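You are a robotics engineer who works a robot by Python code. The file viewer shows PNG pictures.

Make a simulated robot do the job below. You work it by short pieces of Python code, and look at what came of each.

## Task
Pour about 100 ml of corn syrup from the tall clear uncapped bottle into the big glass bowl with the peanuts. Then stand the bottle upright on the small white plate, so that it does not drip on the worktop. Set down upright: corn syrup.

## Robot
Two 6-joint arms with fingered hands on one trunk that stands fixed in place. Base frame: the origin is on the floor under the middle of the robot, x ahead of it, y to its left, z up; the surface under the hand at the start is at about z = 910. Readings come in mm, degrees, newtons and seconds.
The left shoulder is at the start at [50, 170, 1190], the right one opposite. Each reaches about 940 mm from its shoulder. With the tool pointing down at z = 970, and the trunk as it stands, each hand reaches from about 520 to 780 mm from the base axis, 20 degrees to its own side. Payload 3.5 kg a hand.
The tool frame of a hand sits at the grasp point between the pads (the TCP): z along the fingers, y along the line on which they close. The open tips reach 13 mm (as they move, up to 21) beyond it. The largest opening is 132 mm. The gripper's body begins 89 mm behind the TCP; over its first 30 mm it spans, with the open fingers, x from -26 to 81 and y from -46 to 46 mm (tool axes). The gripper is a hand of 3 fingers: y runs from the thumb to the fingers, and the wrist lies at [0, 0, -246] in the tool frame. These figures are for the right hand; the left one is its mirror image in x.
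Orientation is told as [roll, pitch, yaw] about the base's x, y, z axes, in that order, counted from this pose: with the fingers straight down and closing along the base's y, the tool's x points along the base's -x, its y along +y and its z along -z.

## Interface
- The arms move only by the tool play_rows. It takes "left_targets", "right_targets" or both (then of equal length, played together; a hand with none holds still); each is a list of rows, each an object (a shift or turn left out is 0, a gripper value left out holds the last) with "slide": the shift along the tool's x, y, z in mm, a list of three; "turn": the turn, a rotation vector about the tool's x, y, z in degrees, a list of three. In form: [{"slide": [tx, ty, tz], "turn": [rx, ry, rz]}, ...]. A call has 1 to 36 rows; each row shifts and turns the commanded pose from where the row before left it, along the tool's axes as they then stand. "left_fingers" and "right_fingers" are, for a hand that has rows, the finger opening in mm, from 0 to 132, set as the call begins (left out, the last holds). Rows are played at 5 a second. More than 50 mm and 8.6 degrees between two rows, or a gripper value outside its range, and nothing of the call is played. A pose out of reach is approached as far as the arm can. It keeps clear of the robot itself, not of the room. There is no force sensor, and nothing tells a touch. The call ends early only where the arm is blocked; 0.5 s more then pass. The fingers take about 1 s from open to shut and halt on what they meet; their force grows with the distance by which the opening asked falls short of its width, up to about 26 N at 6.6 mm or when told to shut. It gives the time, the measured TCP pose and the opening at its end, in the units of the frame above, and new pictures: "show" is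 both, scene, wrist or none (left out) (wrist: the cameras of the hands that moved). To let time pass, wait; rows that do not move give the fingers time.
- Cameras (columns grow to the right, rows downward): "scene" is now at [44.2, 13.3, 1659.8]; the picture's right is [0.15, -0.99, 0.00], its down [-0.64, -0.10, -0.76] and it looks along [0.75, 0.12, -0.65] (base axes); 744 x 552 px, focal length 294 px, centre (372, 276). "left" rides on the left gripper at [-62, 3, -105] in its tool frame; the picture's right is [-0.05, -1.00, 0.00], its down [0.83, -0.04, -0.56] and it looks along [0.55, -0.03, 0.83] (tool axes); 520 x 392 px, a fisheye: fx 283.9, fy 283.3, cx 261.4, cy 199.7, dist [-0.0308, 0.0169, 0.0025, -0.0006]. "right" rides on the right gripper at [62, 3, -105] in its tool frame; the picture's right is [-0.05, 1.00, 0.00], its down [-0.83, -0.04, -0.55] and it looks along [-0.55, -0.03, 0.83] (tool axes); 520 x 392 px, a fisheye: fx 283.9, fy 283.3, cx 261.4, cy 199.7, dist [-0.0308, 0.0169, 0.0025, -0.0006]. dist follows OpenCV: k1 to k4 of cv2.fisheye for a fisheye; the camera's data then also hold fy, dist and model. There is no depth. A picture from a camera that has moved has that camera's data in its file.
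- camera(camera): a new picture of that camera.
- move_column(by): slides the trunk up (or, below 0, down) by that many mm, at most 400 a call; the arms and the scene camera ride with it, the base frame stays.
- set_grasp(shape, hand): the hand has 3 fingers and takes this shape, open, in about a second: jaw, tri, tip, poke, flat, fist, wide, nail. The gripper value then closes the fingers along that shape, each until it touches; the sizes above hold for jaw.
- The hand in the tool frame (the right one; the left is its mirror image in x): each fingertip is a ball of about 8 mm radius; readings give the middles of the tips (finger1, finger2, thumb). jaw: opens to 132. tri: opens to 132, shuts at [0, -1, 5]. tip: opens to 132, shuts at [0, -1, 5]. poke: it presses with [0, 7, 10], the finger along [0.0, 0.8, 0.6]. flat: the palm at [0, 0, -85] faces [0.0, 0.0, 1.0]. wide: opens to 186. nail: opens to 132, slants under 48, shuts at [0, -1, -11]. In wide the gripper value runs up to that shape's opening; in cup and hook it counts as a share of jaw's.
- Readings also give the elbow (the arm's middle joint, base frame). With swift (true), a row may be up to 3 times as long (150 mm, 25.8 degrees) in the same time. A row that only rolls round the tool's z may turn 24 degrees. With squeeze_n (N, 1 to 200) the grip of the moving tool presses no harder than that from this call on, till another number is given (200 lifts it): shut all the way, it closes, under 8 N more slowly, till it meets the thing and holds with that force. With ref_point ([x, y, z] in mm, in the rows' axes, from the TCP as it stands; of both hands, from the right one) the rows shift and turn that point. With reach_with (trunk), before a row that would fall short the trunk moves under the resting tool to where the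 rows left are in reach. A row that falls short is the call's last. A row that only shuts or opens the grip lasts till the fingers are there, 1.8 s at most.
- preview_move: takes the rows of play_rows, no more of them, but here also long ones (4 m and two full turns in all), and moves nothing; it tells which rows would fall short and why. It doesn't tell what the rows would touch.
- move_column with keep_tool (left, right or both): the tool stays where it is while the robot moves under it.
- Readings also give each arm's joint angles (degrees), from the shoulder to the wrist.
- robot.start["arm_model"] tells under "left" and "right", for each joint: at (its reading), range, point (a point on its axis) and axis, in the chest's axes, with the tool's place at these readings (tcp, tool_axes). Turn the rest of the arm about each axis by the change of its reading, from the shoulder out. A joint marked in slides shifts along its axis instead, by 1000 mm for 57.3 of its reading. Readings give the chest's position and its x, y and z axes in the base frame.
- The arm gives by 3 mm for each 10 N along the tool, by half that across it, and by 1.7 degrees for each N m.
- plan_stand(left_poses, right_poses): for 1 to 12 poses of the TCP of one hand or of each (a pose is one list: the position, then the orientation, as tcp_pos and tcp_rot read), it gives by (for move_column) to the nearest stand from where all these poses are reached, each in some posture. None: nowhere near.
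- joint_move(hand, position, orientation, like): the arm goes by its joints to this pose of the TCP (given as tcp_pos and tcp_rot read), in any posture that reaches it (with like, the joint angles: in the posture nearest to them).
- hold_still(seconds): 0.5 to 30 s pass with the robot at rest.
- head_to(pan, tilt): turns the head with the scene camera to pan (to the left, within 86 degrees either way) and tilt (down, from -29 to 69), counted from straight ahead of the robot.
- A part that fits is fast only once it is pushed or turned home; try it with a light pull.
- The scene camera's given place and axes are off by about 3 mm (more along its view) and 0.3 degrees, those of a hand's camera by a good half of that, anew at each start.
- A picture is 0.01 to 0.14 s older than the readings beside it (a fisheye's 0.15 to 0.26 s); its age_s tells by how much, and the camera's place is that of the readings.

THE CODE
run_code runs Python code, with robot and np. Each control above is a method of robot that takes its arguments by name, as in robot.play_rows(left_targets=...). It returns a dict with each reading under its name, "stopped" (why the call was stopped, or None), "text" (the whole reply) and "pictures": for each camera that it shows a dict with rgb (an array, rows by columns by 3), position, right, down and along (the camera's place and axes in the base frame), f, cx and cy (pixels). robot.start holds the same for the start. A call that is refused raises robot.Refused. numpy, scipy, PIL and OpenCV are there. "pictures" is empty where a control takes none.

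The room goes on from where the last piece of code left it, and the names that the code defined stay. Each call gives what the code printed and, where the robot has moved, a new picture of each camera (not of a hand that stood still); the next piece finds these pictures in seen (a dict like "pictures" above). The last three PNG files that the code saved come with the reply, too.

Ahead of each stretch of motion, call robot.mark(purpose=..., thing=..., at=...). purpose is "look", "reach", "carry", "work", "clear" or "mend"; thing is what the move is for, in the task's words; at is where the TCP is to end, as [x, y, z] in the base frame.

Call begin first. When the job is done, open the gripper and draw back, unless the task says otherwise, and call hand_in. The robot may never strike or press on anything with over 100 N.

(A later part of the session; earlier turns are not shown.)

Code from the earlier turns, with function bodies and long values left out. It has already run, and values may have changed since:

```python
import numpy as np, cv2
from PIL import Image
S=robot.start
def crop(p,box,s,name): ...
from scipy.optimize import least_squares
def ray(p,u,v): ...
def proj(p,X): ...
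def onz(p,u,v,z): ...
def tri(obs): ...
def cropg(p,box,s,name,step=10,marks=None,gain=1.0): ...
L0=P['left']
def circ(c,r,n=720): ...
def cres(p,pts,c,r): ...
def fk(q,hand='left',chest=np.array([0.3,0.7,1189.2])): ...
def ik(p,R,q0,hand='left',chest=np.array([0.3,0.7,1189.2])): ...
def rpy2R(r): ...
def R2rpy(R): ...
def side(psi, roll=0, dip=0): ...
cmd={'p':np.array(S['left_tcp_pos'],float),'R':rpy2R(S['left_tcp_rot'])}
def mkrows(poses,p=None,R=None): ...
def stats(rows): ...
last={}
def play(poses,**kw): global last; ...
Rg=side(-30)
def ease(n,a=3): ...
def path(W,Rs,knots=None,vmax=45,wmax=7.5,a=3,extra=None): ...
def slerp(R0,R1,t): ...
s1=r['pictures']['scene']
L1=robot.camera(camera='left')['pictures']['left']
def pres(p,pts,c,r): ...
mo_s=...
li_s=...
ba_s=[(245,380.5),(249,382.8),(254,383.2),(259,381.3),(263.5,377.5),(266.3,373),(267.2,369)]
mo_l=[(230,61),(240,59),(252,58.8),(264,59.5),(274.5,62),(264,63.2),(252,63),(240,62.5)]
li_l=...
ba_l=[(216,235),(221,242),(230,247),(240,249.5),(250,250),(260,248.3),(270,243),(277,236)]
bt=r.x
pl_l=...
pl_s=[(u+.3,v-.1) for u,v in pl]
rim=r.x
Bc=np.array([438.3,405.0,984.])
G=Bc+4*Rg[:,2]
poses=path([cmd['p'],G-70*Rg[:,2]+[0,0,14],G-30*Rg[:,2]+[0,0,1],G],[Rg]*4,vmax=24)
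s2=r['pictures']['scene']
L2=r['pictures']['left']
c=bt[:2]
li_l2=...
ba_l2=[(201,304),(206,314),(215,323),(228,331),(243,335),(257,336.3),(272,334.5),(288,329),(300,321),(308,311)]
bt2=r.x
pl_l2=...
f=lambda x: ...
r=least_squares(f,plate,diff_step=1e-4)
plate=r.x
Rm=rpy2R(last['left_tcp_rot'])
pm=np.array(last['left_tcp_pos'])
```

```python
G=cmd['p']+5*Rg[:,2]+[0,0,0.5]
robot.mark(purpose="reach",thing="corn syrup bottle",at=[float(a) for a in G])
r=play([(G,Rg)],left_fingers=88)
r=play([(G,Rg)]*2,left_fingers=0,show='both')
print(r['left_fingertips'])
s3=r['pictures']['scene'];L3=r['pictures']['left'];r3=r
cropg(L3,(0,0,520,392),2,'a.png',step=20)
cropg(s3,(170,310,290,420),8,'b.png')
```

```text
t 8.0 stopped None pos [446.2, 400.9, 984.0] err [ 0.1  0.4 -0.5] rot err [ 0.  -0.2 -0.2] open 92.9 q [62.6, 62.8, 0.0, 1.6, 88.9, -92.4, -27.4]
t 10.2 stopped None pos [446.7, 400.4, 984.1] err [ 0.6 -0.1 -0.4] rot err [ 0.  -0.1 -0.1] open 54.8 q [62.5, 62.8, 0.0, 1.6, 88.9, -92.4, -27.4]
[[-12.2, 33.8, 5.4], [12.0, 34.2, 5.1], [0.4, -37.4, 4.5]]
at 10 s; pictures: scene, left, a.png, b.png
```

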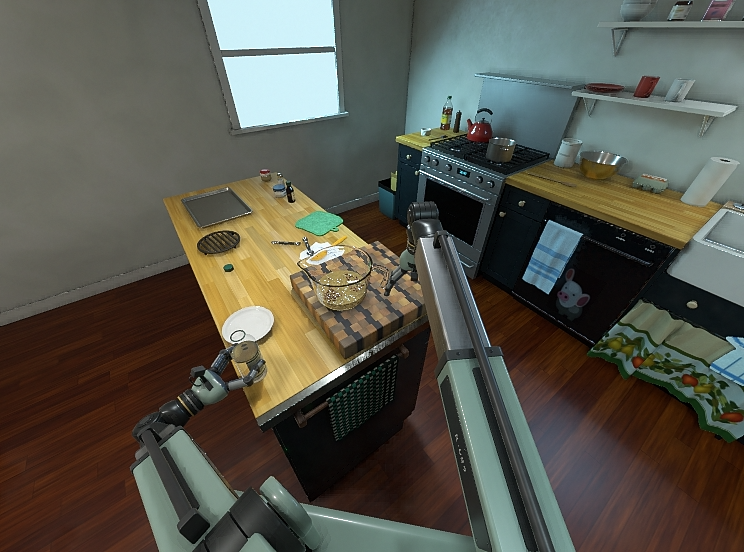

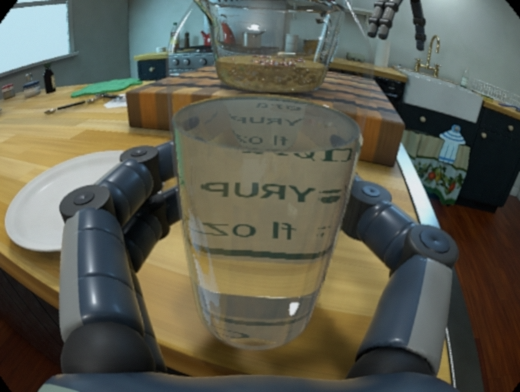

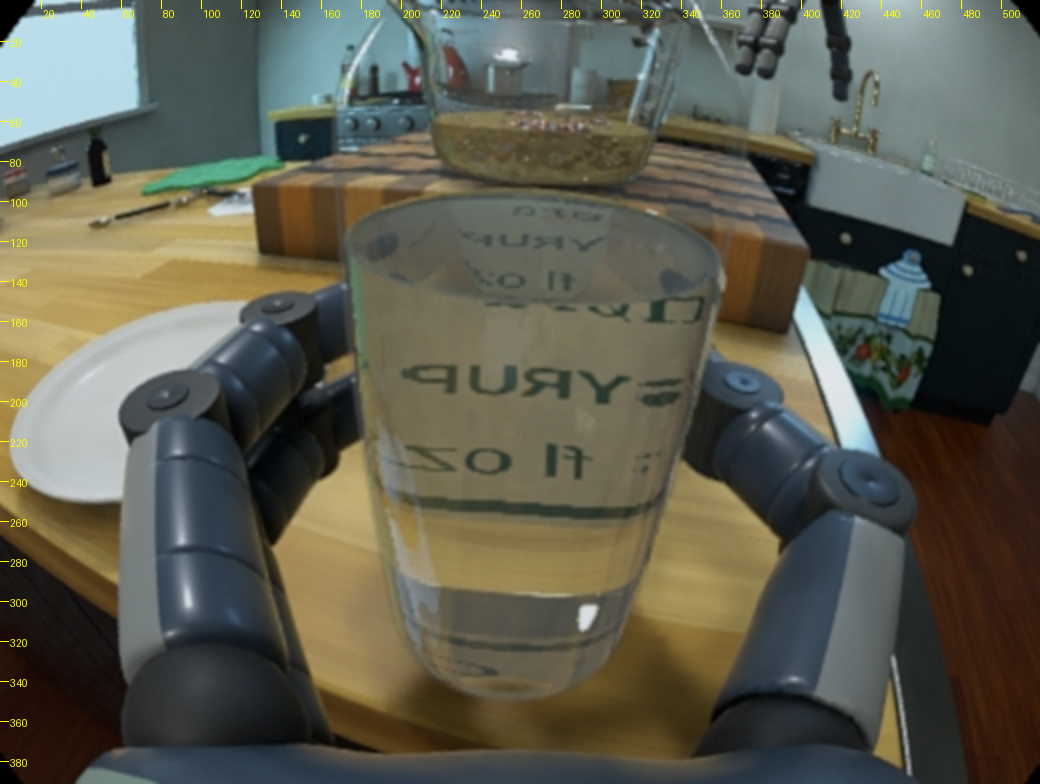

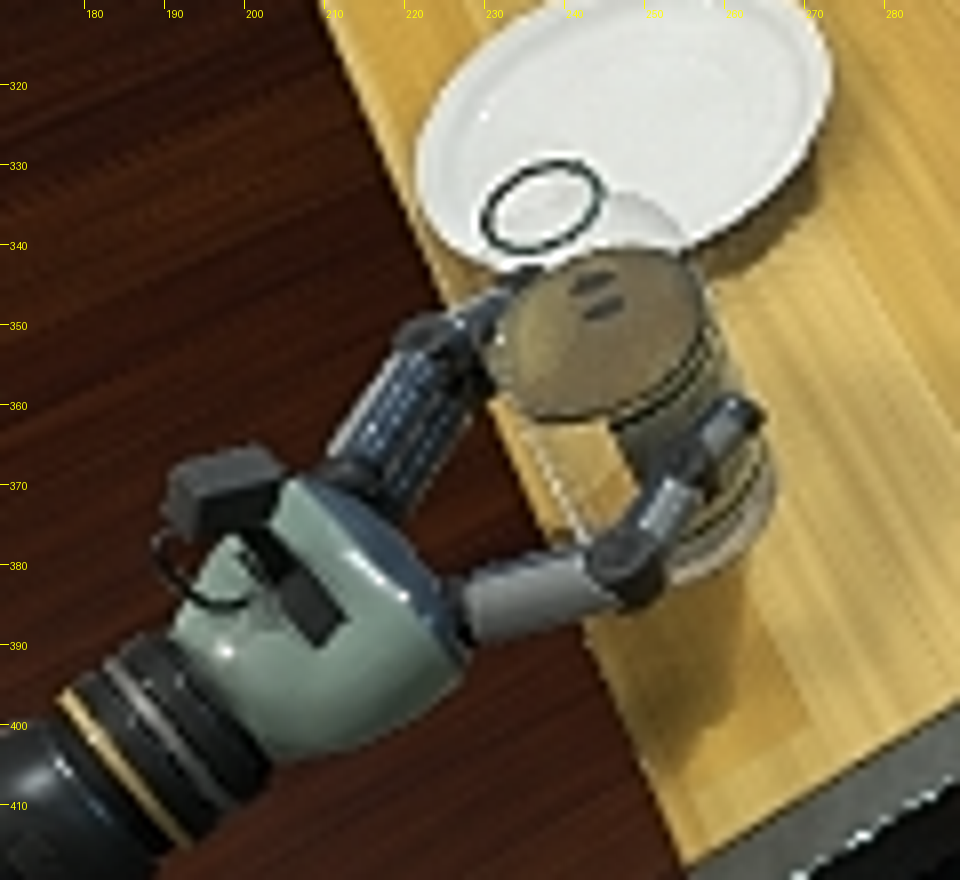

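```python
L3=robot.camera(camera='left')['pictures']['left']
cropg(L3,(160,0,380,170),5,'a.png',gain=1.2)
cropg(L3,(170,220,340,360),6,'b.png',gain=1.2)
im=np.hstack([np.array(Image.fromarray(p['rgb']).crop((220,320,275,392)).resize((550,720),Image.BICUBIC)) for p in (s2,s3)]);Image.fromarray(im).save('c.png')
```

```text
at 10 s; pictures: a.png, b.png, c.png
```

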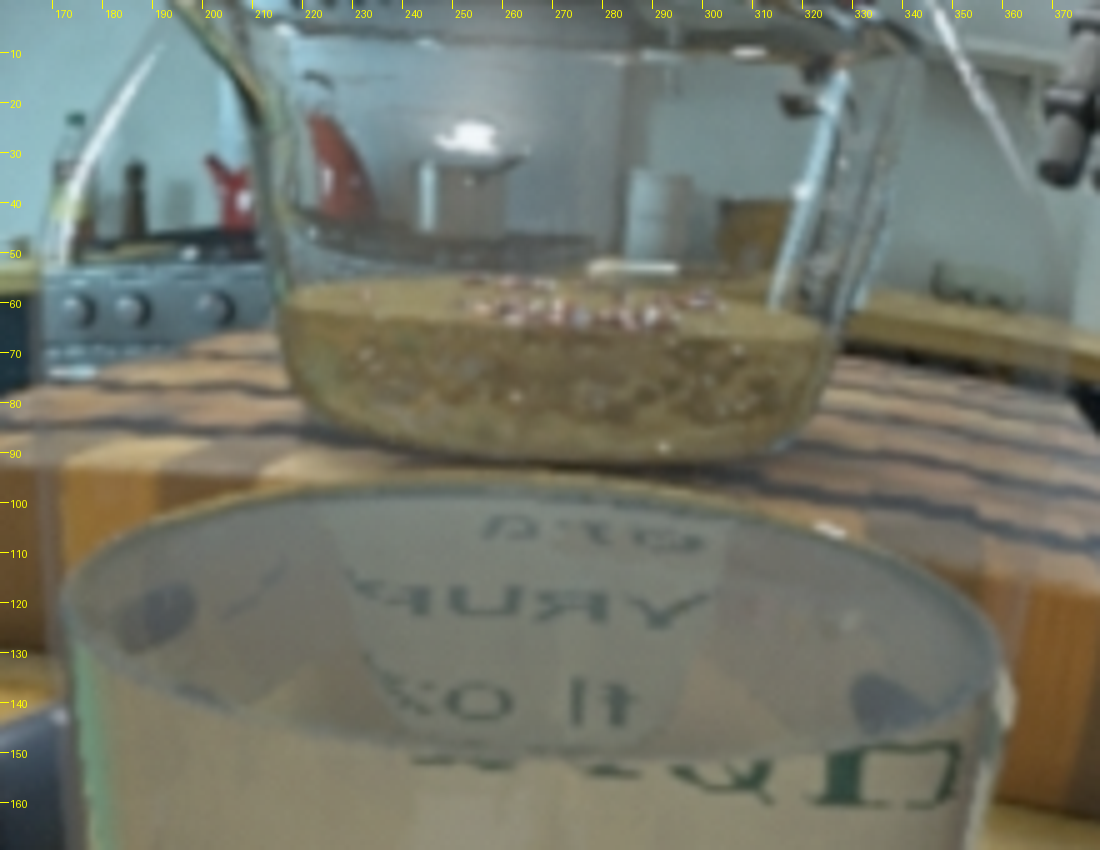

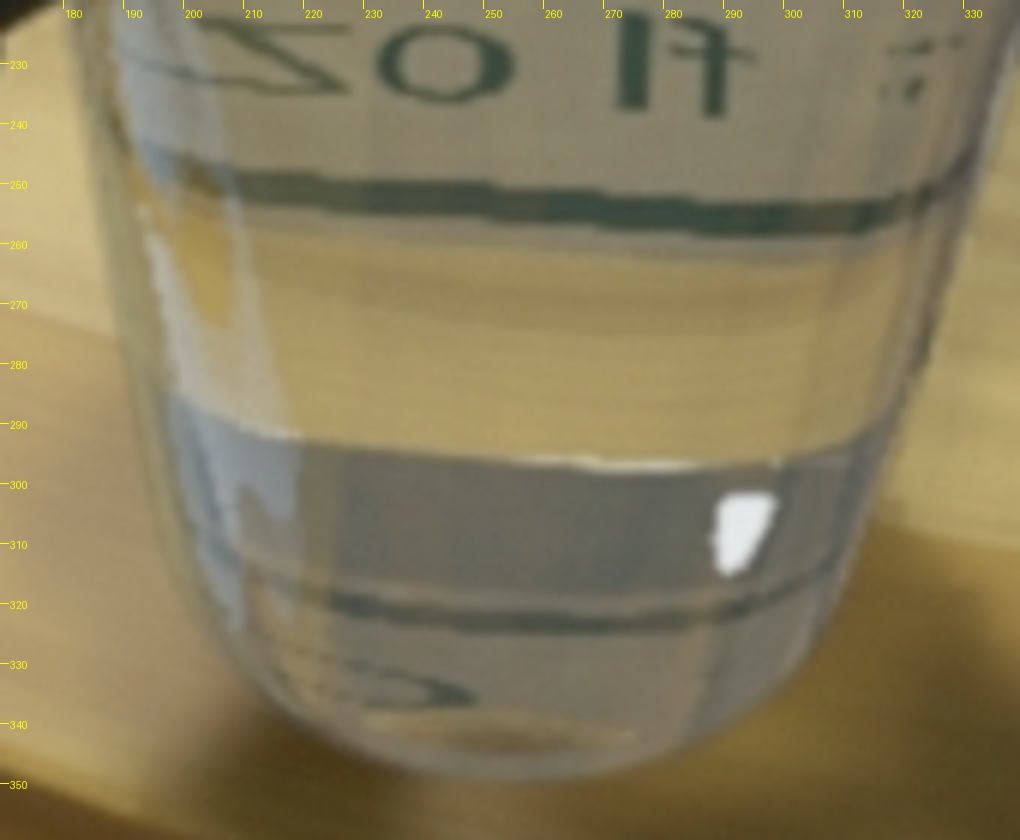

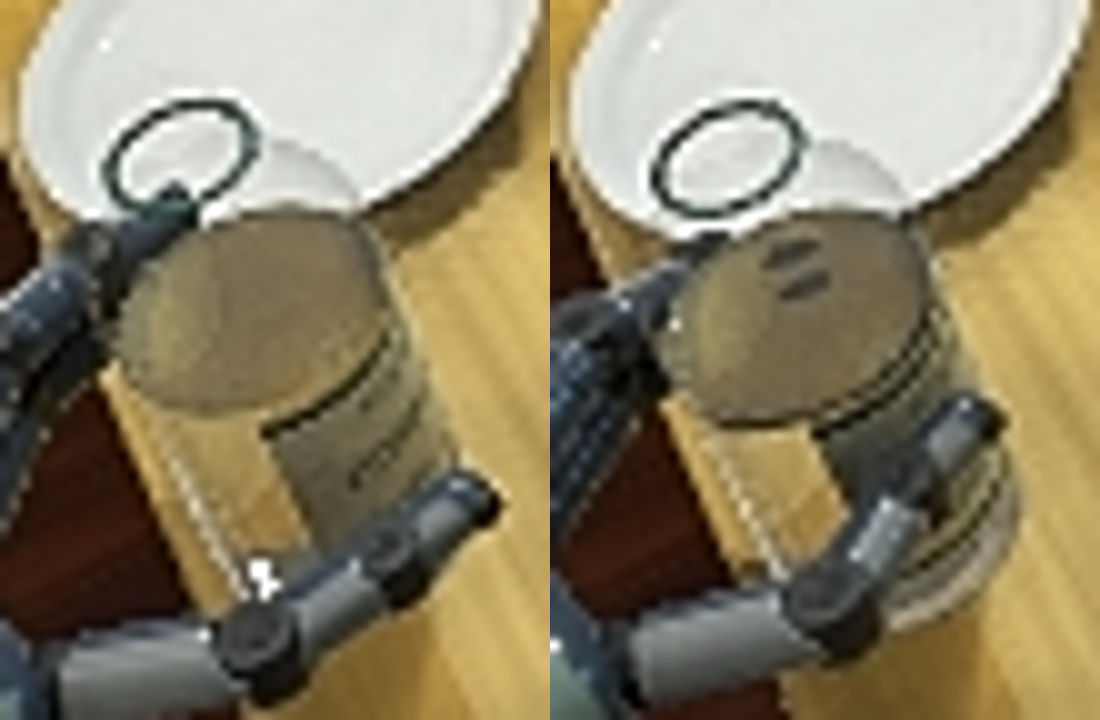

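```python
li_l3=[(172,119),(176,111.5),(190,104),(215,98.5),(240,96.2),(265,96),(290,98),(315,104),(335,111.5),(350,120),(359,131),(352,141),(330,148),(300,151.3),(270,151),(235,147),(205,140),(182,130)]
ba_l3=[(199,313),(205,325),(215,337),(228,345),(243,349),(257,350),(272,348.5),(288,342),(300,333),(308,322)]
for nm,p,pts in (('L2',L2,li_l2),('L3',L3,li_l3)):
  for rr in (31,32,33):
    r=least_squares(lambda x:pres(p,pts,x[:3],rr),[440,404,1018],diff_step=1e-4);print(nm,rr,r.x,np.std(r.fun))
for nm,p,pts in (('L2',L2,ba_l2),('L3',L3,ba_l3)):
    r=least_squares(lambda x:pres(p,pts,x[:3],33),[440,404,915],diff_step=1e-4);print(nm,'base',r.x,np.std(r.fun))
# outer silhouette
def sil(p,pts,c):
    for u,v in pts:
        d=ray(p,u,v);o=p['position'];t=(c-o[:2])@d[:2]/(d[:2]@d[:2]);X=o+t*d;print(u,v,'z',round(X[2],1),'r',round(np.hypot(*(X[:2]-c)),1))
sil(L3,[(167,60),(167.5,90),(169,120),(181,225),(187,270),(194,302),(373,70),(366,115),(339,225),(328,268),(316,302),(178,26),(191,9),(365,38),(346,2)],np.array([440.5,404]))
```

```text
L2 31 [ 438.3  405.5 1018.9] 0.6739559687568719
L2 32 [ 441.1  403.8 1018.1] 0.6738412380848111
L2 33 [ 443.8  402.1 1017.2] 0.6735917420317261
L3 31 [ 436.9  404.6 1019.4] 1.004737863432926
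L3 32 [ 439.5  403.  1018.5] 1.0046948877315491
L3 33 [ 442.   401.4 1017.6] 1.0046589909989494
L2 base [439.8 404.4 917.4] 0.30730648440689695
L3 base [441.1 402.1 911.8] 0.29692437948040074
167 60 z 1039.0 r 31.9
167.5 90 z 1029.2 r 32.1
169 120 z 1019.0 r 32.2
181 225 z 975.4 r 32.1
187 270 z 948.9 r 32.9
194 302 z 923.1 r 32.7
373 70 z 1039.9 r 34.8
366 115 z 1025.1 r 35.0
339 225 z 980.7 r 34.3
328 268 z 956.6 r 34.8
316 302 z 930.2 r 34.3
178 26 z 1049.7 r 28.4
191 9 z 1055.2 r 24.4
365 38 z 1049.5 r 31.1
346 2 z 1060.5 r 24.2
at 10 s; pictures: none, as the robot has not moved
```

```python
Rm=rpy2R(r3['left_tcp_rot']);pm=np.array(r3['left_tcp_pos'])
def intool(p,Rm,pm):
    q=dict(p);q['position']=Rm.T@(p['position']-pm)
    for k in('right','down','along'): q[k]=Rm.T@p[k]
    return q
CT=intool(L3,Rm,pm);CT.pop('rgb')
print(CT, Rm.T@(np.array([440,403,914.5])-pm))
for nm,u,v in (('thumb mid',433,242),('thumb dist',370,190),('fing mid',84,198)):
    d=ray(CT,u,v);X=CT['position']+d*((-10 if 'thumb' in nm else -22)-CT['position'][0])/d[0];print(nm,X)
prof_s=[2.5,128.5,161,168];prof_r=[32,32,14.5,14.5]
sg=np.linspace(2.5,168,663);rg=np.interp(sg,prof_s,prof_r)
def vol(th,h):
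    # liquid below the plane s*cos+w*sin=h (w: across, upward)
    th=np.radians(th);w=np.clip((h-sg*np.cos(th))/max(np.sin(th),1e-6)/rg,-1,1)
    return np.trapezoid(rg**2*(np.arccos(-w)+w*np.sqrt(1-w*w)),sg)/1000
V0=vol(0,104);print('V0',V0,'full',vol(0,170))
for th in range(64,92,2):
    h=168*np.cos(np.radians(th))-14.5*np.sin(np.radians(th));print(th,round(vol(th,h)),[round(vol(th,h+d)) for d in(3,6,10)])
yh=Rg[:,1];bowl=np.array([730.3,218.5,0])
T=bowl+126*yh+7*Rg[:,2]+[0,0,1190];print(T)
W=[cmd['p'],cmd['p']+[4,0,40],[520,402,1135],[650,385,1200],T]
Rs=[side(-30,a) for a in(0,0,2,22,62)]
poses=path(W,Rs,vmax=36,wmax=6.5,a=4)
q=np.array(last['left_joint angles'])
bp=np.array([[x,-1.3+33*np.cos(a),-7+33*np.sin(a)] for x in(69.5,30,-20,-60) for a in np.linspace(0,6.28,12)]+[[x,y,z] for x in(-12,12) for y,z in((-46,5),(-68,-50),(-50,-90))]+[[x,y,z] for x in(-81,26) for y in(-46,46) for z in(-89,-138)])
RIM=np.r_[circ(rim[:3],rim[3],90),np.linspace([710,349,1103],[690,310,1103],8),np.linspace([710,349,1103],[738,319,1103],8)]
def clr(p,R):
    H=p+bp@R.T;return round(np.linalg.norm(H[:,None]-RIM[None],axis=2).min())
for p,R in poses:
    q=ik(p,R,q);print(p,q,clr(p,R))
print([clr(T,side(-30,a)) for a in(0,20,40,60,70,80,90,100)])
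print(robot.preview_move(left_targets=mkrows(poses+[(T,side(-30,a)) for a in (70,78,86,94)]))['text'])
```

```text
{'position': array([ -62.5,    1.8, -103.6]), 'right': array([-0.1, -1. ,  0. ]), 'down': array([ 0.8, -0. , -0.6]), 'along': array([ 0.6, -0. ,  0.8]), 'f': 283.9, 'cx': 261.4, 'cy': 199.7, 'fy': 283.3, 'dist': array([-0.,  0.,  0., -0.]), 'model': 'fisheye', 'age_s': 0.262} [69.6 -1.2 -7.2]
thumb mid [-10.  -57.  -45.1]
thumb dist [-10.  -43.3 -14.4]
fing mid [-22.   50.3 -45.7]
V0 326.5245740435088 full 467.7629032370492
64 401 [414, 427, 441]
66 391 [406, 419, 435]
68 380 [396, 411, 429]
70 366 [384, 401, 421]
72 349 [370, 389, 411]
74 329 [352, 374, 399]
76 303 [329, 354, 384]
78 275 [302, 329, 363]
80 245 [273, 302, 338]
82 215 [244, 272, 310]
84 185 [213, 242, 281]
86 155 [183, 212, 251]
88 126 [153, 182, 220]
90 99 [125, 152, 190]
[ 799.4  324.1 1190. ]
[446.2 400.5 990.3] [ 62.6  63.3   0.    1.4  88.8 -92.3 -26.7] 217
[ 447.3  400.5 1004.4] [ 62.5  65.    0.    1.1  88.9 -92.2 -25. ] 213
[ 450.5  400.5 1026.6] [ 62.1  67.8   0.    0.7  89.2 -91.9 -22.2] 207
[ 459.9  400.7 1055.7] [ 60.9  71.6   0.    0.4  89.7 -90.9 -18.5] 199
[ 476.2  401.2 1084.6] [ 59.   75.7   0.    0.4  90.2 -89.  -14.8] 186
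[ 496.3  401.7 1111. ] [ 56.7  79.4   0.    0.7  90.6 -86.7 -11.7] 171
[ 519.6  402.  1134.6] [ 54.1  82.8   0.    1.2  90.7 -84.2  -9.2] 152
[ 545.7  400.7 1155.1] [ 51.4  85.6   0.    1.9  90.7 -81.4  -8.7] 134
[ 573.5  397.7 1172.9] [ 48.5  87.9   0.    2.8  90.4 -78.5 -10.3] 114
[ 602.9  393.5 1187.9] [ 45.5  89.7   0.    3.7  90.1 -75.5 -13.3] 91
[ 633.8  388.2 1198.2] [ 42.6  90.9   0.    4.8  89.7 -72.6 -17.8] 67
[ 663.9  381.9 1200. ] [ 39.9  91.1   0.    5.9  89.6 -69.9 -23.6] 48
[ 691.4  374.5 1199.8] [ 37.4  91.    0.    6.8  89.6 -67.4 -29.7] 39
[ 716.6  366.  1199.3] [ 35.1  90.9   0.    7.7  89.5 -65.1 -35.7] 39
[ 739.5  356.8 1198.3] [ 33.   90.8   0.    8.5  89.6 -63.  -41.9] 50
[ 760.3  347.  1196.6] [ 31.1  90.6   0.    9.2  89.6 -61.1 -48.1] 35
[ 777.8  337.6 1194.3] [ 29.4  90.4   0.    9.8  89.7 -59.4 -53.9] 29
[ 789.6  330.5 1192.2] [ 28.3  90.2   0.   10.2  89.9 -58.3 -58.1] 26
[ 796.6  326.  1190.7] [ 27.6  90.1   0.   10.4  90.  -57.6 -60.9] 25
[ 799.4  324.1 1190. ] [ 27.3  90.    0.   10.5  90.  -57.3 -62. ] 25
[19, 21, 35, 24, 27, 24, 28, 28]
every row is in reach
left fingertips at the last pose, as now bent (base frame): [[796.0, 309.0, 1224.0], [808.0, 330.0, 1226.0], [804.0, 324.0, 1154.0]]
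at 10 s; pictures: scene
```

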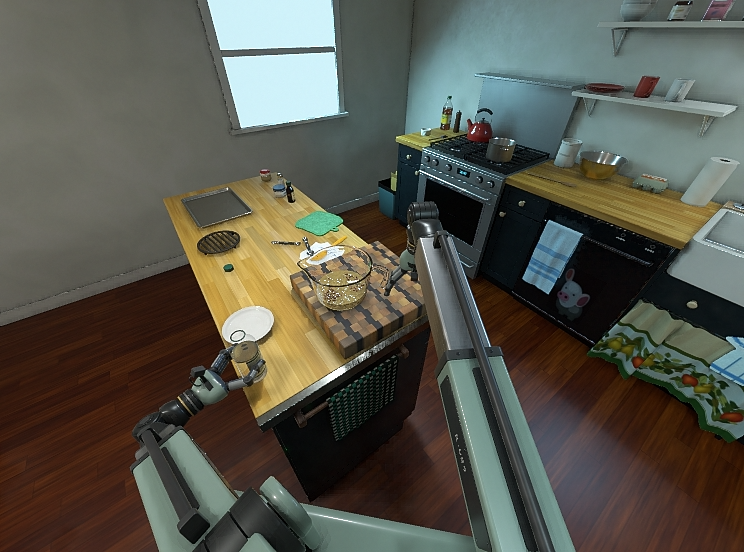

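```python
robot.mark(purpose="carry",thing="corn syrup bottle to the glass bowl",at=[float(a) for a in T])
r=play(poses,show='both');r4=r
print(r['left_fingertips'],r['chest position'],r['right_tcp_pos'])
s4=r['pictures']['scene'];L4=r['pictures']['left']
cropg(L4,(0,0,520,392),2,'a.png',step=20)
cropg(s4,(250,180,400,320),7,'b.png')
```

```text
t 15.3 stopped None pos [801.4, 323.7, 1191.6] err [ 2.  -0.4  1.6] rot err [-0.2  0.  -0.1] open 54.1 q [27.3, 90.2, 0.0, 10.5, 90.0, -57.3, -61.7]
[[-12.3, 31.9, 4.5], [12.1, 33.0, 4.4], [-0.2, -37.8, 4.0]] [1.1, -0.1, 1189.1] [663.8, -13.0, 1079.0]
at 15 s; pictures: scene, left, a.png, b.png
```

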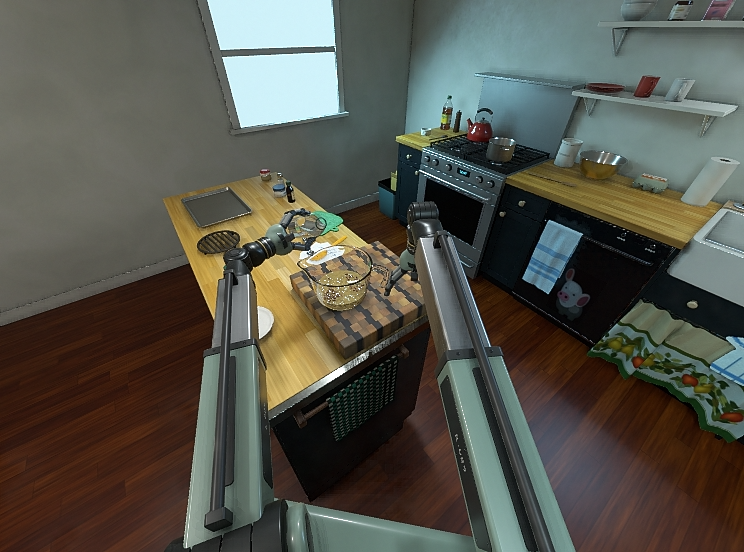

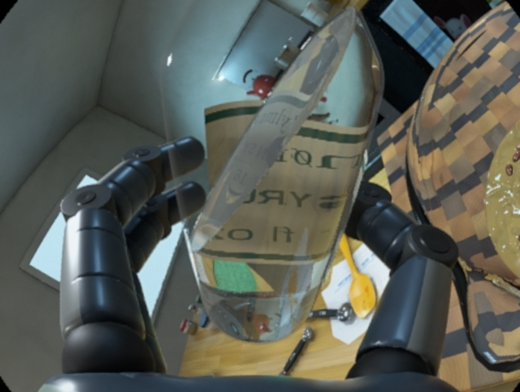

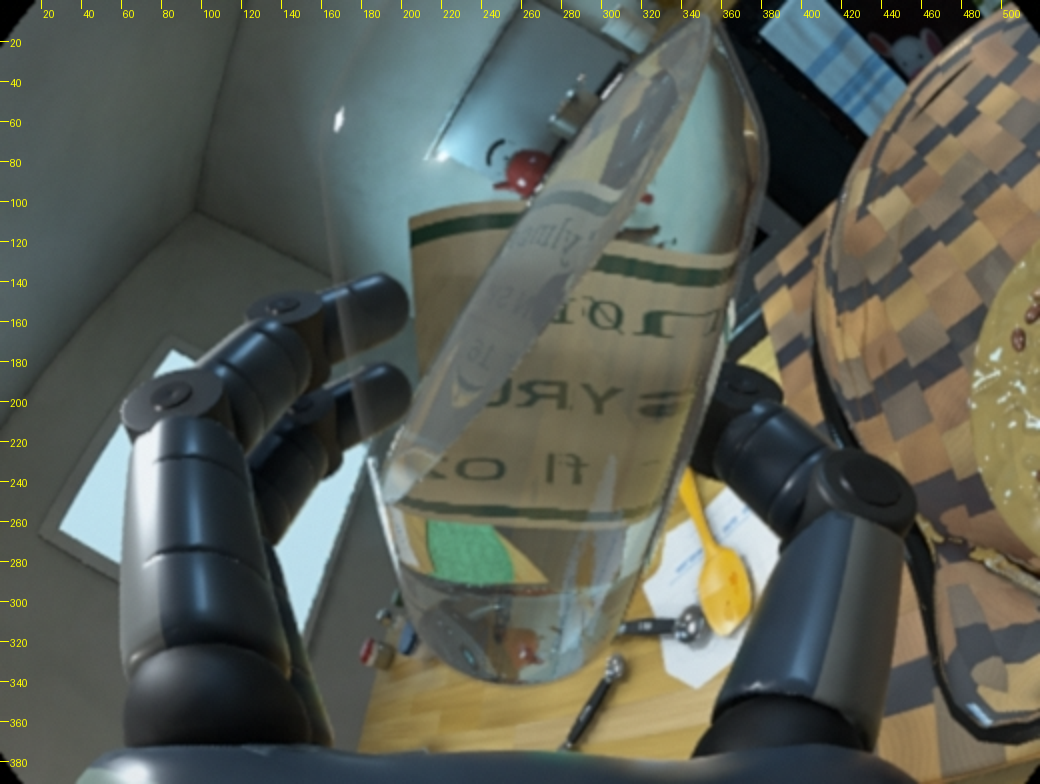

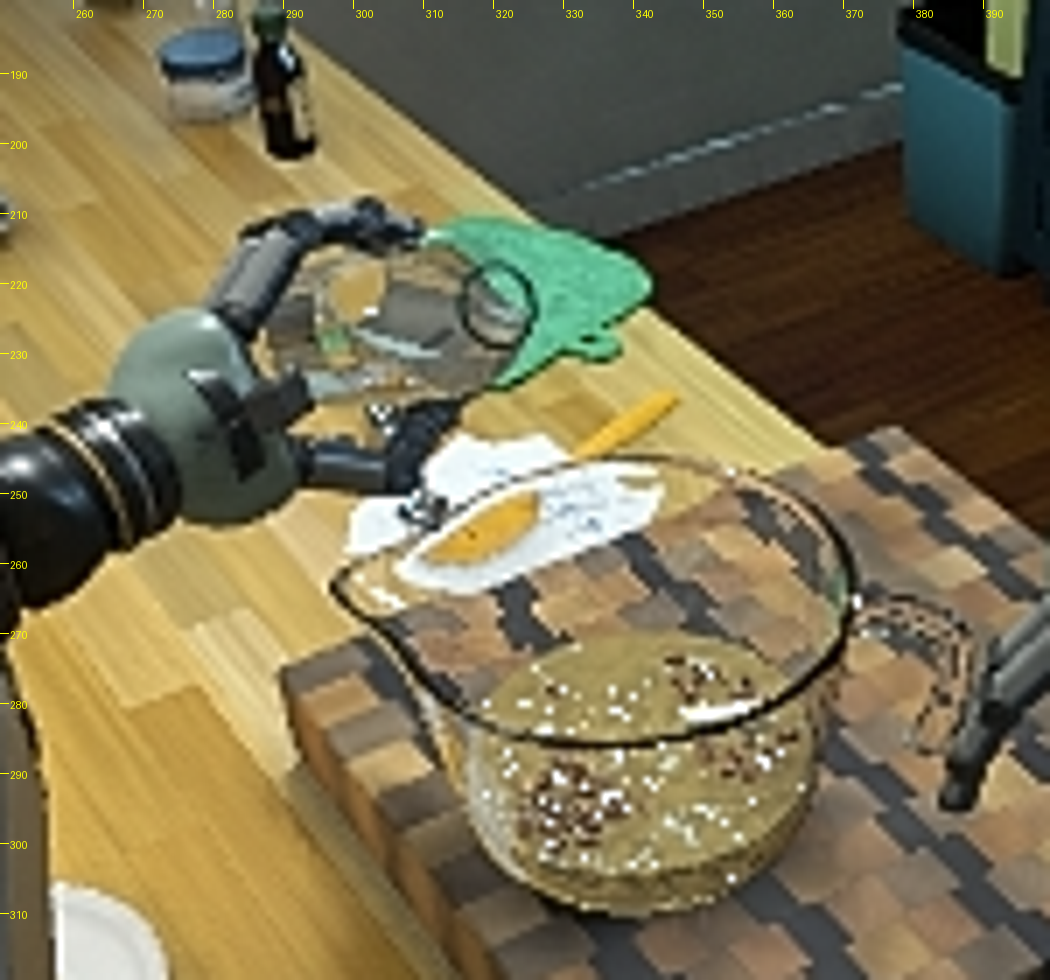

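```python
o=robot.camera(camera='left');L4b=o['pictures']['left'];print(o.get('time_s'))
cropg(L4b,(145,0,400,190),5,'a.png',gain=1.3)
cropg(L4b,(160,170,380,360),5,'b.png',gain=1.3)
cropg(s4,(275,200,340,255),16,'c.png')
```

```text
None
at 15 s; pictures: a.png, b.png, c.png
```

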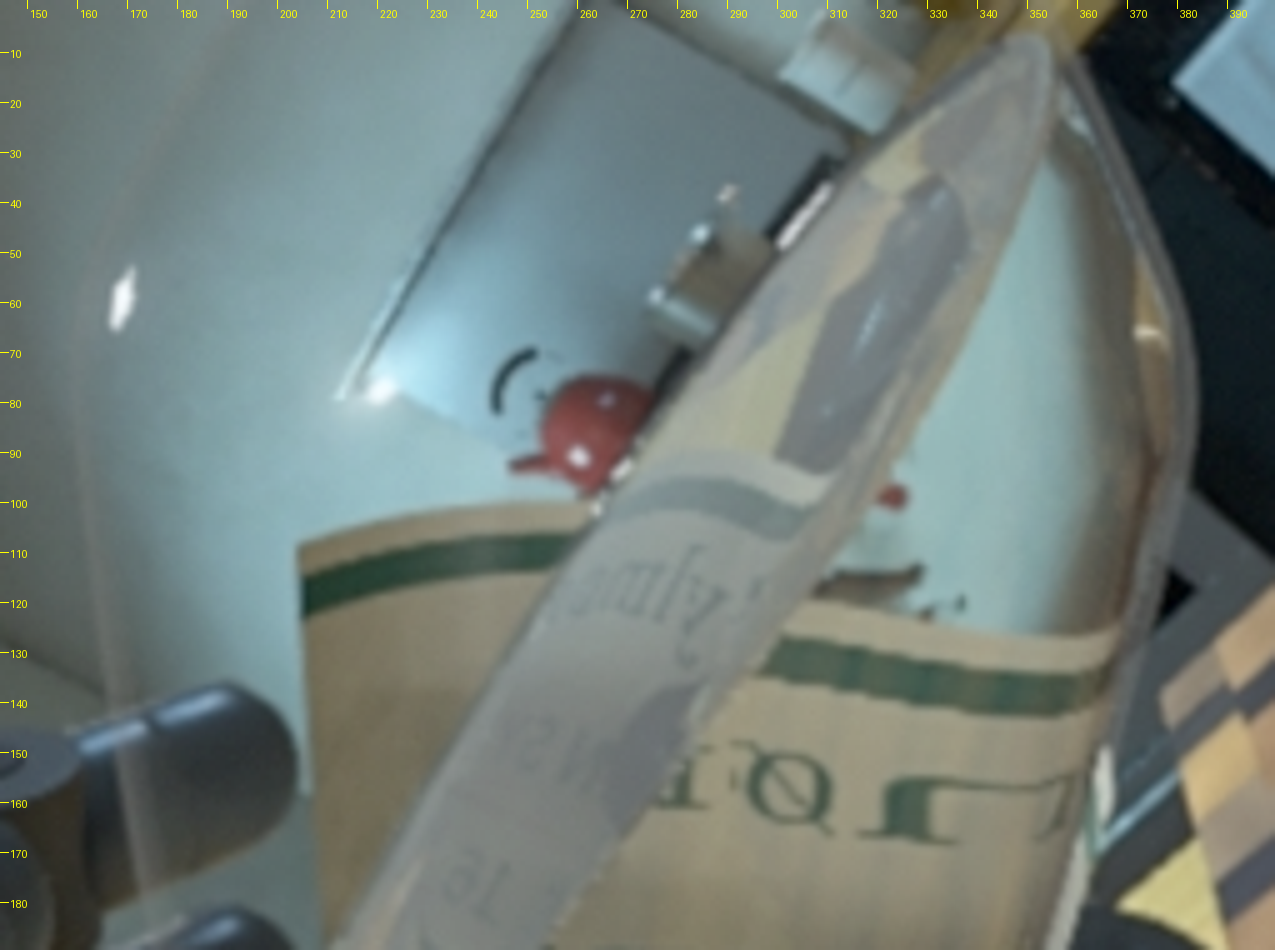

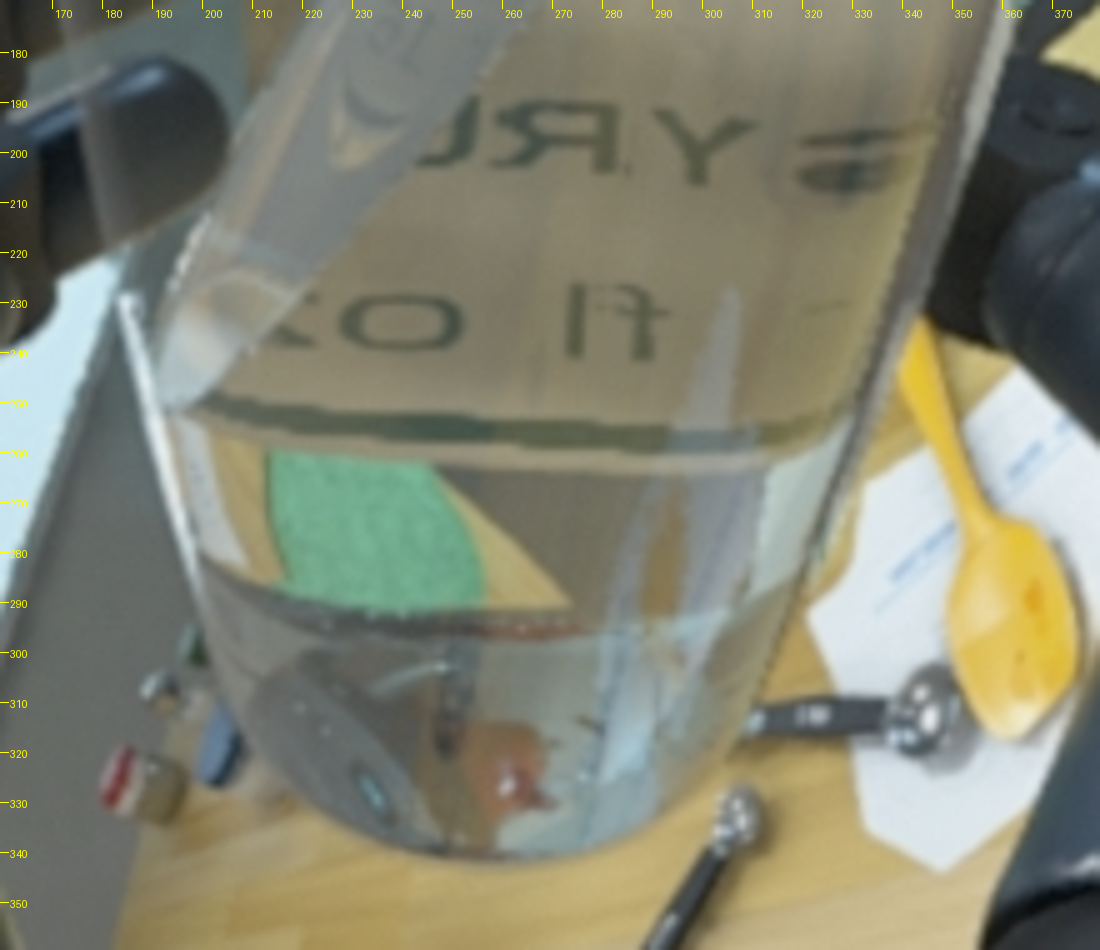

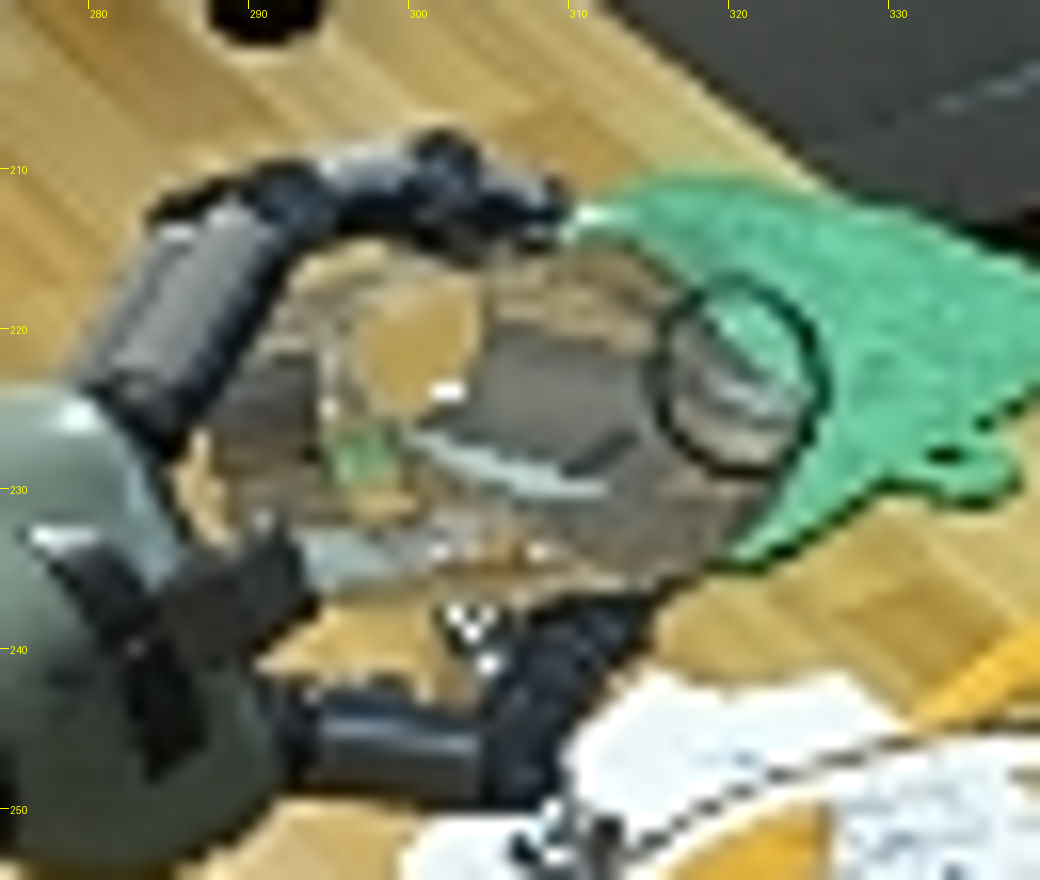

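```python
def pose_of(r): return np.array(r['left_tcp_pos']),rpy2R(r['left_tcp_rot'])
cts=[intool(x,pose_of(r)[1],pose_of(r)[0]) for x,r in ((L0,S),(r3['pictures']['left'],r3),(L4,r4))]
for c_ in cts: print(c_['position'],c_['along']*100,c_['right']*100)
CT={k:v for k,v in cts[0].items() if k!='rgb'}
for k in('position','right','down','along'): CT[k]=np.mean([c_[k] for c_ in cts],0)
def axis_of(x):
    a=np.array([-1,x[3]/100,x[4]/100]);a/=np.linalg.norm(a);return np.array(x[:3]),a
def sr(X,x):
    b,a=axis_of(x);s=(X-b)@a;return s,np.linalg.norm(X-b-np.outer(s,a),axis=1)
RO=33.3
tt=np.linspace(40,220,1801)
def silres(pts,x,ps,pr):
    out=[]
    for u,v in pts:
        X=CT['position']+np.outer(tt,ray(CT,u,v));s,r=sr(X,x)
        out.append(np.min(np.maximum(r-np.interp(s,ps,pr),-s)))
    return out
sil3=[(167,60),(167.5,90),(169,120),(181,225),(187,270),(194,302),(373,70),(366,115),(339,225),(328,268),(316,302),(178,26),(191,9),(365,38),(346,2),(199,313),(205,325),(215,337),(228,345),(243,349),(257,350),(272,348.5),(288,342),(300,333),(308,322)]
sil4=[(160,80),(161,110),(164,135),(168,160),(175,192),(182.5,230),(191,262),(199,292),(384,80),(382,105),(377,125),(367,160),(358,190),(346,225),(331,263),(317,297),(183,12),(172,35),(164,52),(362,13),(372,37),(381,58),(208,315),(220,330),(235,339),(250,342.5),(262,343),(277,339.5),(292,332),(305,319)]
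p4,R4=pose_of(r4);p3,R3=pose_of(r3)
def f(x):
    ps=[0,x[10],x[10]+32,168];pr=[RO,RO,x[11],x[11]]
    out=silres(sil3,x[:5],ps,pr)+silres(sil4,x[5:10],ps,pr)
    b,a=axis_of(x[5:10]);out+=list(proj(s4,p4+R4@(b+167.5*a))[0]-[320.5,223])
    b,a=axis_of(x[:5]);out+=list(proj(s3,p3+R3@(b+167.5*a))[0]-[237.3,335.4])
    return out
r=least_squares(f,[69.5,-1,-7,0,0,69.5,-1,-3,0,-5,129,15],diff_step=None,x_scale=1,jac='3-point',loss='soft_l1');print(r.x,r.fun)
X3,X4=r.x[:5],r.x[5:10];print(np.degrees(np.arctan(r.x[[3,4,8,9]]/100)))
```

```text
[ -61.3    2.6 -105.4] [55.4 -3.  83.2] [ -5.3 -99.9  -0.1]
[ -62.5    1.8 -103.6] [55.3 -2.9 83.2] [ -5.2 -99.9   0. ]
[ -62.7    3.5 -104.8] [55.4 -2.9 83.2] [ -5.1 -99.9  -0.1]
[ 68.9  -0.4  -8.1  -0.1  -0.7  70.6  -2.1  -0.7   0.8 -15.1 126.8  15.2] [-0.4 -0.2 -0.  -0.1  0.7  0.5 -0.1  0.2 -0.3  0.4  0.   0.3 -0.5  0.3
 -0.5 -0.8 -0.6  0.1  0.3  0.1  0.   0.2 -0.  -0.1 -0.2 -0.9 -0.1  0.1
  0.1 -0.2  0.1 -0.1 -0.  -0.8 -0.2 -0.1 -0.1  0.1  0.2  0.   0.2  0.4
  0.  -0.1 -0.   0.1  0.6 -0.4  0.1  0.3  0.2  0.2 -0.1 -0.3 -0.5  1.
  0.2  1.   0.5]
[-0.1 -0.4  0.5 -8.6]
at 15 s; pictures: none, as the robot has not moved
```

```python
prof_s=[2.5,126.5,158.5,167.5];prof_r=[32,32,14.2,14.2]
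sg=np.linspace(2.5,167.5,661);rg=np.interp(sg,prof_s,prof_r)
def hit(u,v,x,near=True):
    X=CT['position']+np.outer(tt,ray(CT,u,v));s,r=sr(X,x)
    i=np.where((r<np.interp(s,prof_s,prof_r))&(s>2.5))[0]
    if len(i)==0: return None
    return X[i[0] if near else i[-1]]
def level(pts,x,R,near=True):
    up=R.T@np.array([0,0,1.]);b,a=axis_of(x);th=np.degrees(np.arccos(a@up));hs=[]
    for u,v in pts:
        X=hit(u,v,x,near)
        hs.append(np.nan if X is None else (X-b)@up)
    return th,np.array(hs)
ne=[(352,28),(344,53),(333,76),(320,100),(305,121),(292,138),(280,152),(268,168),(256,183),(240,203),(222,226),(205,245)]
fe=[(330,19),(315,33),(300,50),(285,68),(272,87),(258,111),(245,131),(232,151),(220,170),(210,190),(200,212),(193,232)]
th,h=level(ne,X4,R4);print(th,h,vol(th,np.nanmedian(h)))
th,h=level(fe,X4,R4,False);print(th,h,vol(th,np.nanmedian(h)))
b,a=axis_of(X4);print('mouth',p4+R4@(b+167.5*a))
th,h=level([(190,133.5),(205,140),(235,147),(270,151),(300,151.3),(330,148)],X3,R3);print(th,h,vol(th,np.nanmedian(h)))
th,h=level(li_l3[2:9],X3,R3,False);print(th,h,vol(th,np.nanmedian(h)))
```

```text
61.70828169460253 [50.8 50.3 50.3 50.4 50.4 50.5 50.8 50.7 50.8 50.8 50.5 50.1] 326.35655249445017
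61.70828169460253 [50.9 51.  50.9 51.5 51.4 50.6 50.7 51.1 51.7 51.4 51.1 50.6] 329.60524048640593
mouth [ 736.9  263.9 1235.8]
0.482255894456161 [104.  103.6 103.3 103.1 103.  103. ] 323.8374062423405
0.482255894456161 [103.3 102.7 102.6 102.7 102.9 102.6 102.4] 322.22334781596106
at 15 s; pictures: none, as the robot has not moved
```

```python
from scipy.ndimage import map_coordinates, gaussian_filter
def curves(x,R,h,ss=np.linspace(30,135,60)):
    up=R.T@np.array([0,0,1.]);b,a=axis_of(x);c=a@up;sn=np.sqrt(1-c*c);w=(up-c*a)/sn;n=np.cross(a,w)
    if n[2]>0:n=-n
    r=np.interp(ss,prof_s,prof_r);ww=(h-ss*c)/sn;ok=np.abs(ww)<r*.92
    s=ss[ok];ww=ww[ok];d=np.sqrt(r[ok]**2-ww**2)
    base=b+np.outer(s,a)+np.outer(ww,w)
    return proj(CT,base+np.outer(d,n)),proj(CT,base-np.outer(d,n))
def edge_score(G,C):
    C=C[(C[:,1]>4)&(C[:,1]<385)]
    if len(C)<10:return 0
    t=np.gradient(C,axis=0);t/=np.linalg.norm(t,axis=1)[:,None];n=np.stack([-t[:,1],t[:,0]],1)
    A=C+1.5*n;B=C-1.5*n
    d=np.stack([map_coordinates(g,A.T[::-1],order=1)-map_coordinates(g,B.T[::-1],order=1) for g in G],1)
    return np.mean(np.minimum(np.linalg.norm(d,axis=1),25))
def autolevel(img,x,R,lo=170,hi=345,full=False):
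    up=R.T@np.array([0,0,1.]);b,a=axis_of(x);th=np.degrees(np.arccos(a@up))
    G=[gaussian_filter(img[...,i].astype(np.float32),.7) for i in range(3)]
    hs=np.arange(-20,80,.2);hs0=hs[::10];vs=np.interp(hs,hs0,[vol(th,h) for h in hs0]);k=(vs>lo)&(vs<hi);hs=hs[k];vs=vs[k]
    sc_=np.array([[edge_score(G,C) for C in curves(x,R,h)] for h in hs])
    i=sc_.sum(1).argmax()
    if full: return th,hs,vs,sc_
    return th,hs[i],vs[i],sc_[i],vs[sc_[:,0].argmax()],vs[sc_[:,1].argmax()]
import time
for p in (L4,L4b):
    t0=time.time();print(autolevel(p['rgb'],X4,R4),time.time()-t0)
o=robot.camera(camera='left');print(o.keys(),o['text'])
```

```text
(np.float64(61.70828169460253), np.float64(50.39999999999975), np.float64(325.9227060416205), array([21.7, 24.5], dtype=float32), np.float64(325.9227060416205), np.float64(325.9227060416205)) 0.18710041046142578
(np.float64(61.70828169460253), np.float64(50.39999999999975), np.float64(325.9227060416205), array([21.8, 24.4], dtype=float32), np.float64(325.9227060416205), np.float64(325.9227060416205)) 0.17886972427368164
dict_keys(['stopped', 'text', 'taken', 'pictures']) taken
at 15 s; pictures: none, as the robot has not moved
```

```python
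T2=T+np.array([-1,-10,-3.])
angs=[64,68,72,75,77,78.5,79.6,80.3]
poses=[(T+(T2-T)*min(1,(a-62)/13),side(-30,a)) for a in angs]
robot.mark(purpose="work",thing="pour corn syrup into the glass bowl",at=[float(a) for a in T2])
log=[]
def rec(r):
    p,R=pose_of(r);im=r['pictures']['left']
    a=autolevel(im['rgb'],X4,R);log.append((r['time_s'],r,a));print(r['time_s'],np.round(a[:3],1),a[3],round(a[4]),round(a[5]));return a
r=play(poses,show='both');rec(r)
for i in range(2):
    r=play([poses[-1]]*3,show='both');a=rec(r)
cropg(r['pictures']['left'],(0,0,520,392),2,'a.png',step=20,marks=curves(X4,pose_of(r)[1],a[1],np.linspace(30,135,12)))
cropg(r['pictures']['scene'],(270,195,400,320),8,'b.png')
```

```text
t 17.4 stopped None pos [796.6, 313.9, 1185.2] err [-1.8 -0.2 -1.8] rot err [-0.1 -0.   0. ] open 54.3 q [26.5, 89.8, 0.0, 10.1, 90.2, -56.6, -80.6]
17.4 [ 79.9  24.4 328.7] [24.1 24.4] 341 325
t 18.5 stopped None pos [796.6, 313.8, 1185.3] err [-1.8 -0.3 -1.7] rot err [-0.1 -0.   0. ] open 54.3 q [26.5, 89.8, 0.0, 10.1, 90.2, -56.6, -80.6]
18.5 [ 79.9  24.2 326.9] [24.5 24.9] 327 325
t 19.5 stopped None pos [796.6, 313.8, 1185.3] err [-1.8 -0.3 -1.7] rot err [-0.1 -0.   0. ] open 54.3 q [26.5, 89.8, 0.0, 10.1, 90.2, -56.6, -80.6]
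19.5 [ 79.9  23.8 323.4] [23.9 24.6] 325 322
at 20 s; pictures: scene, left, a.png, b.png
```

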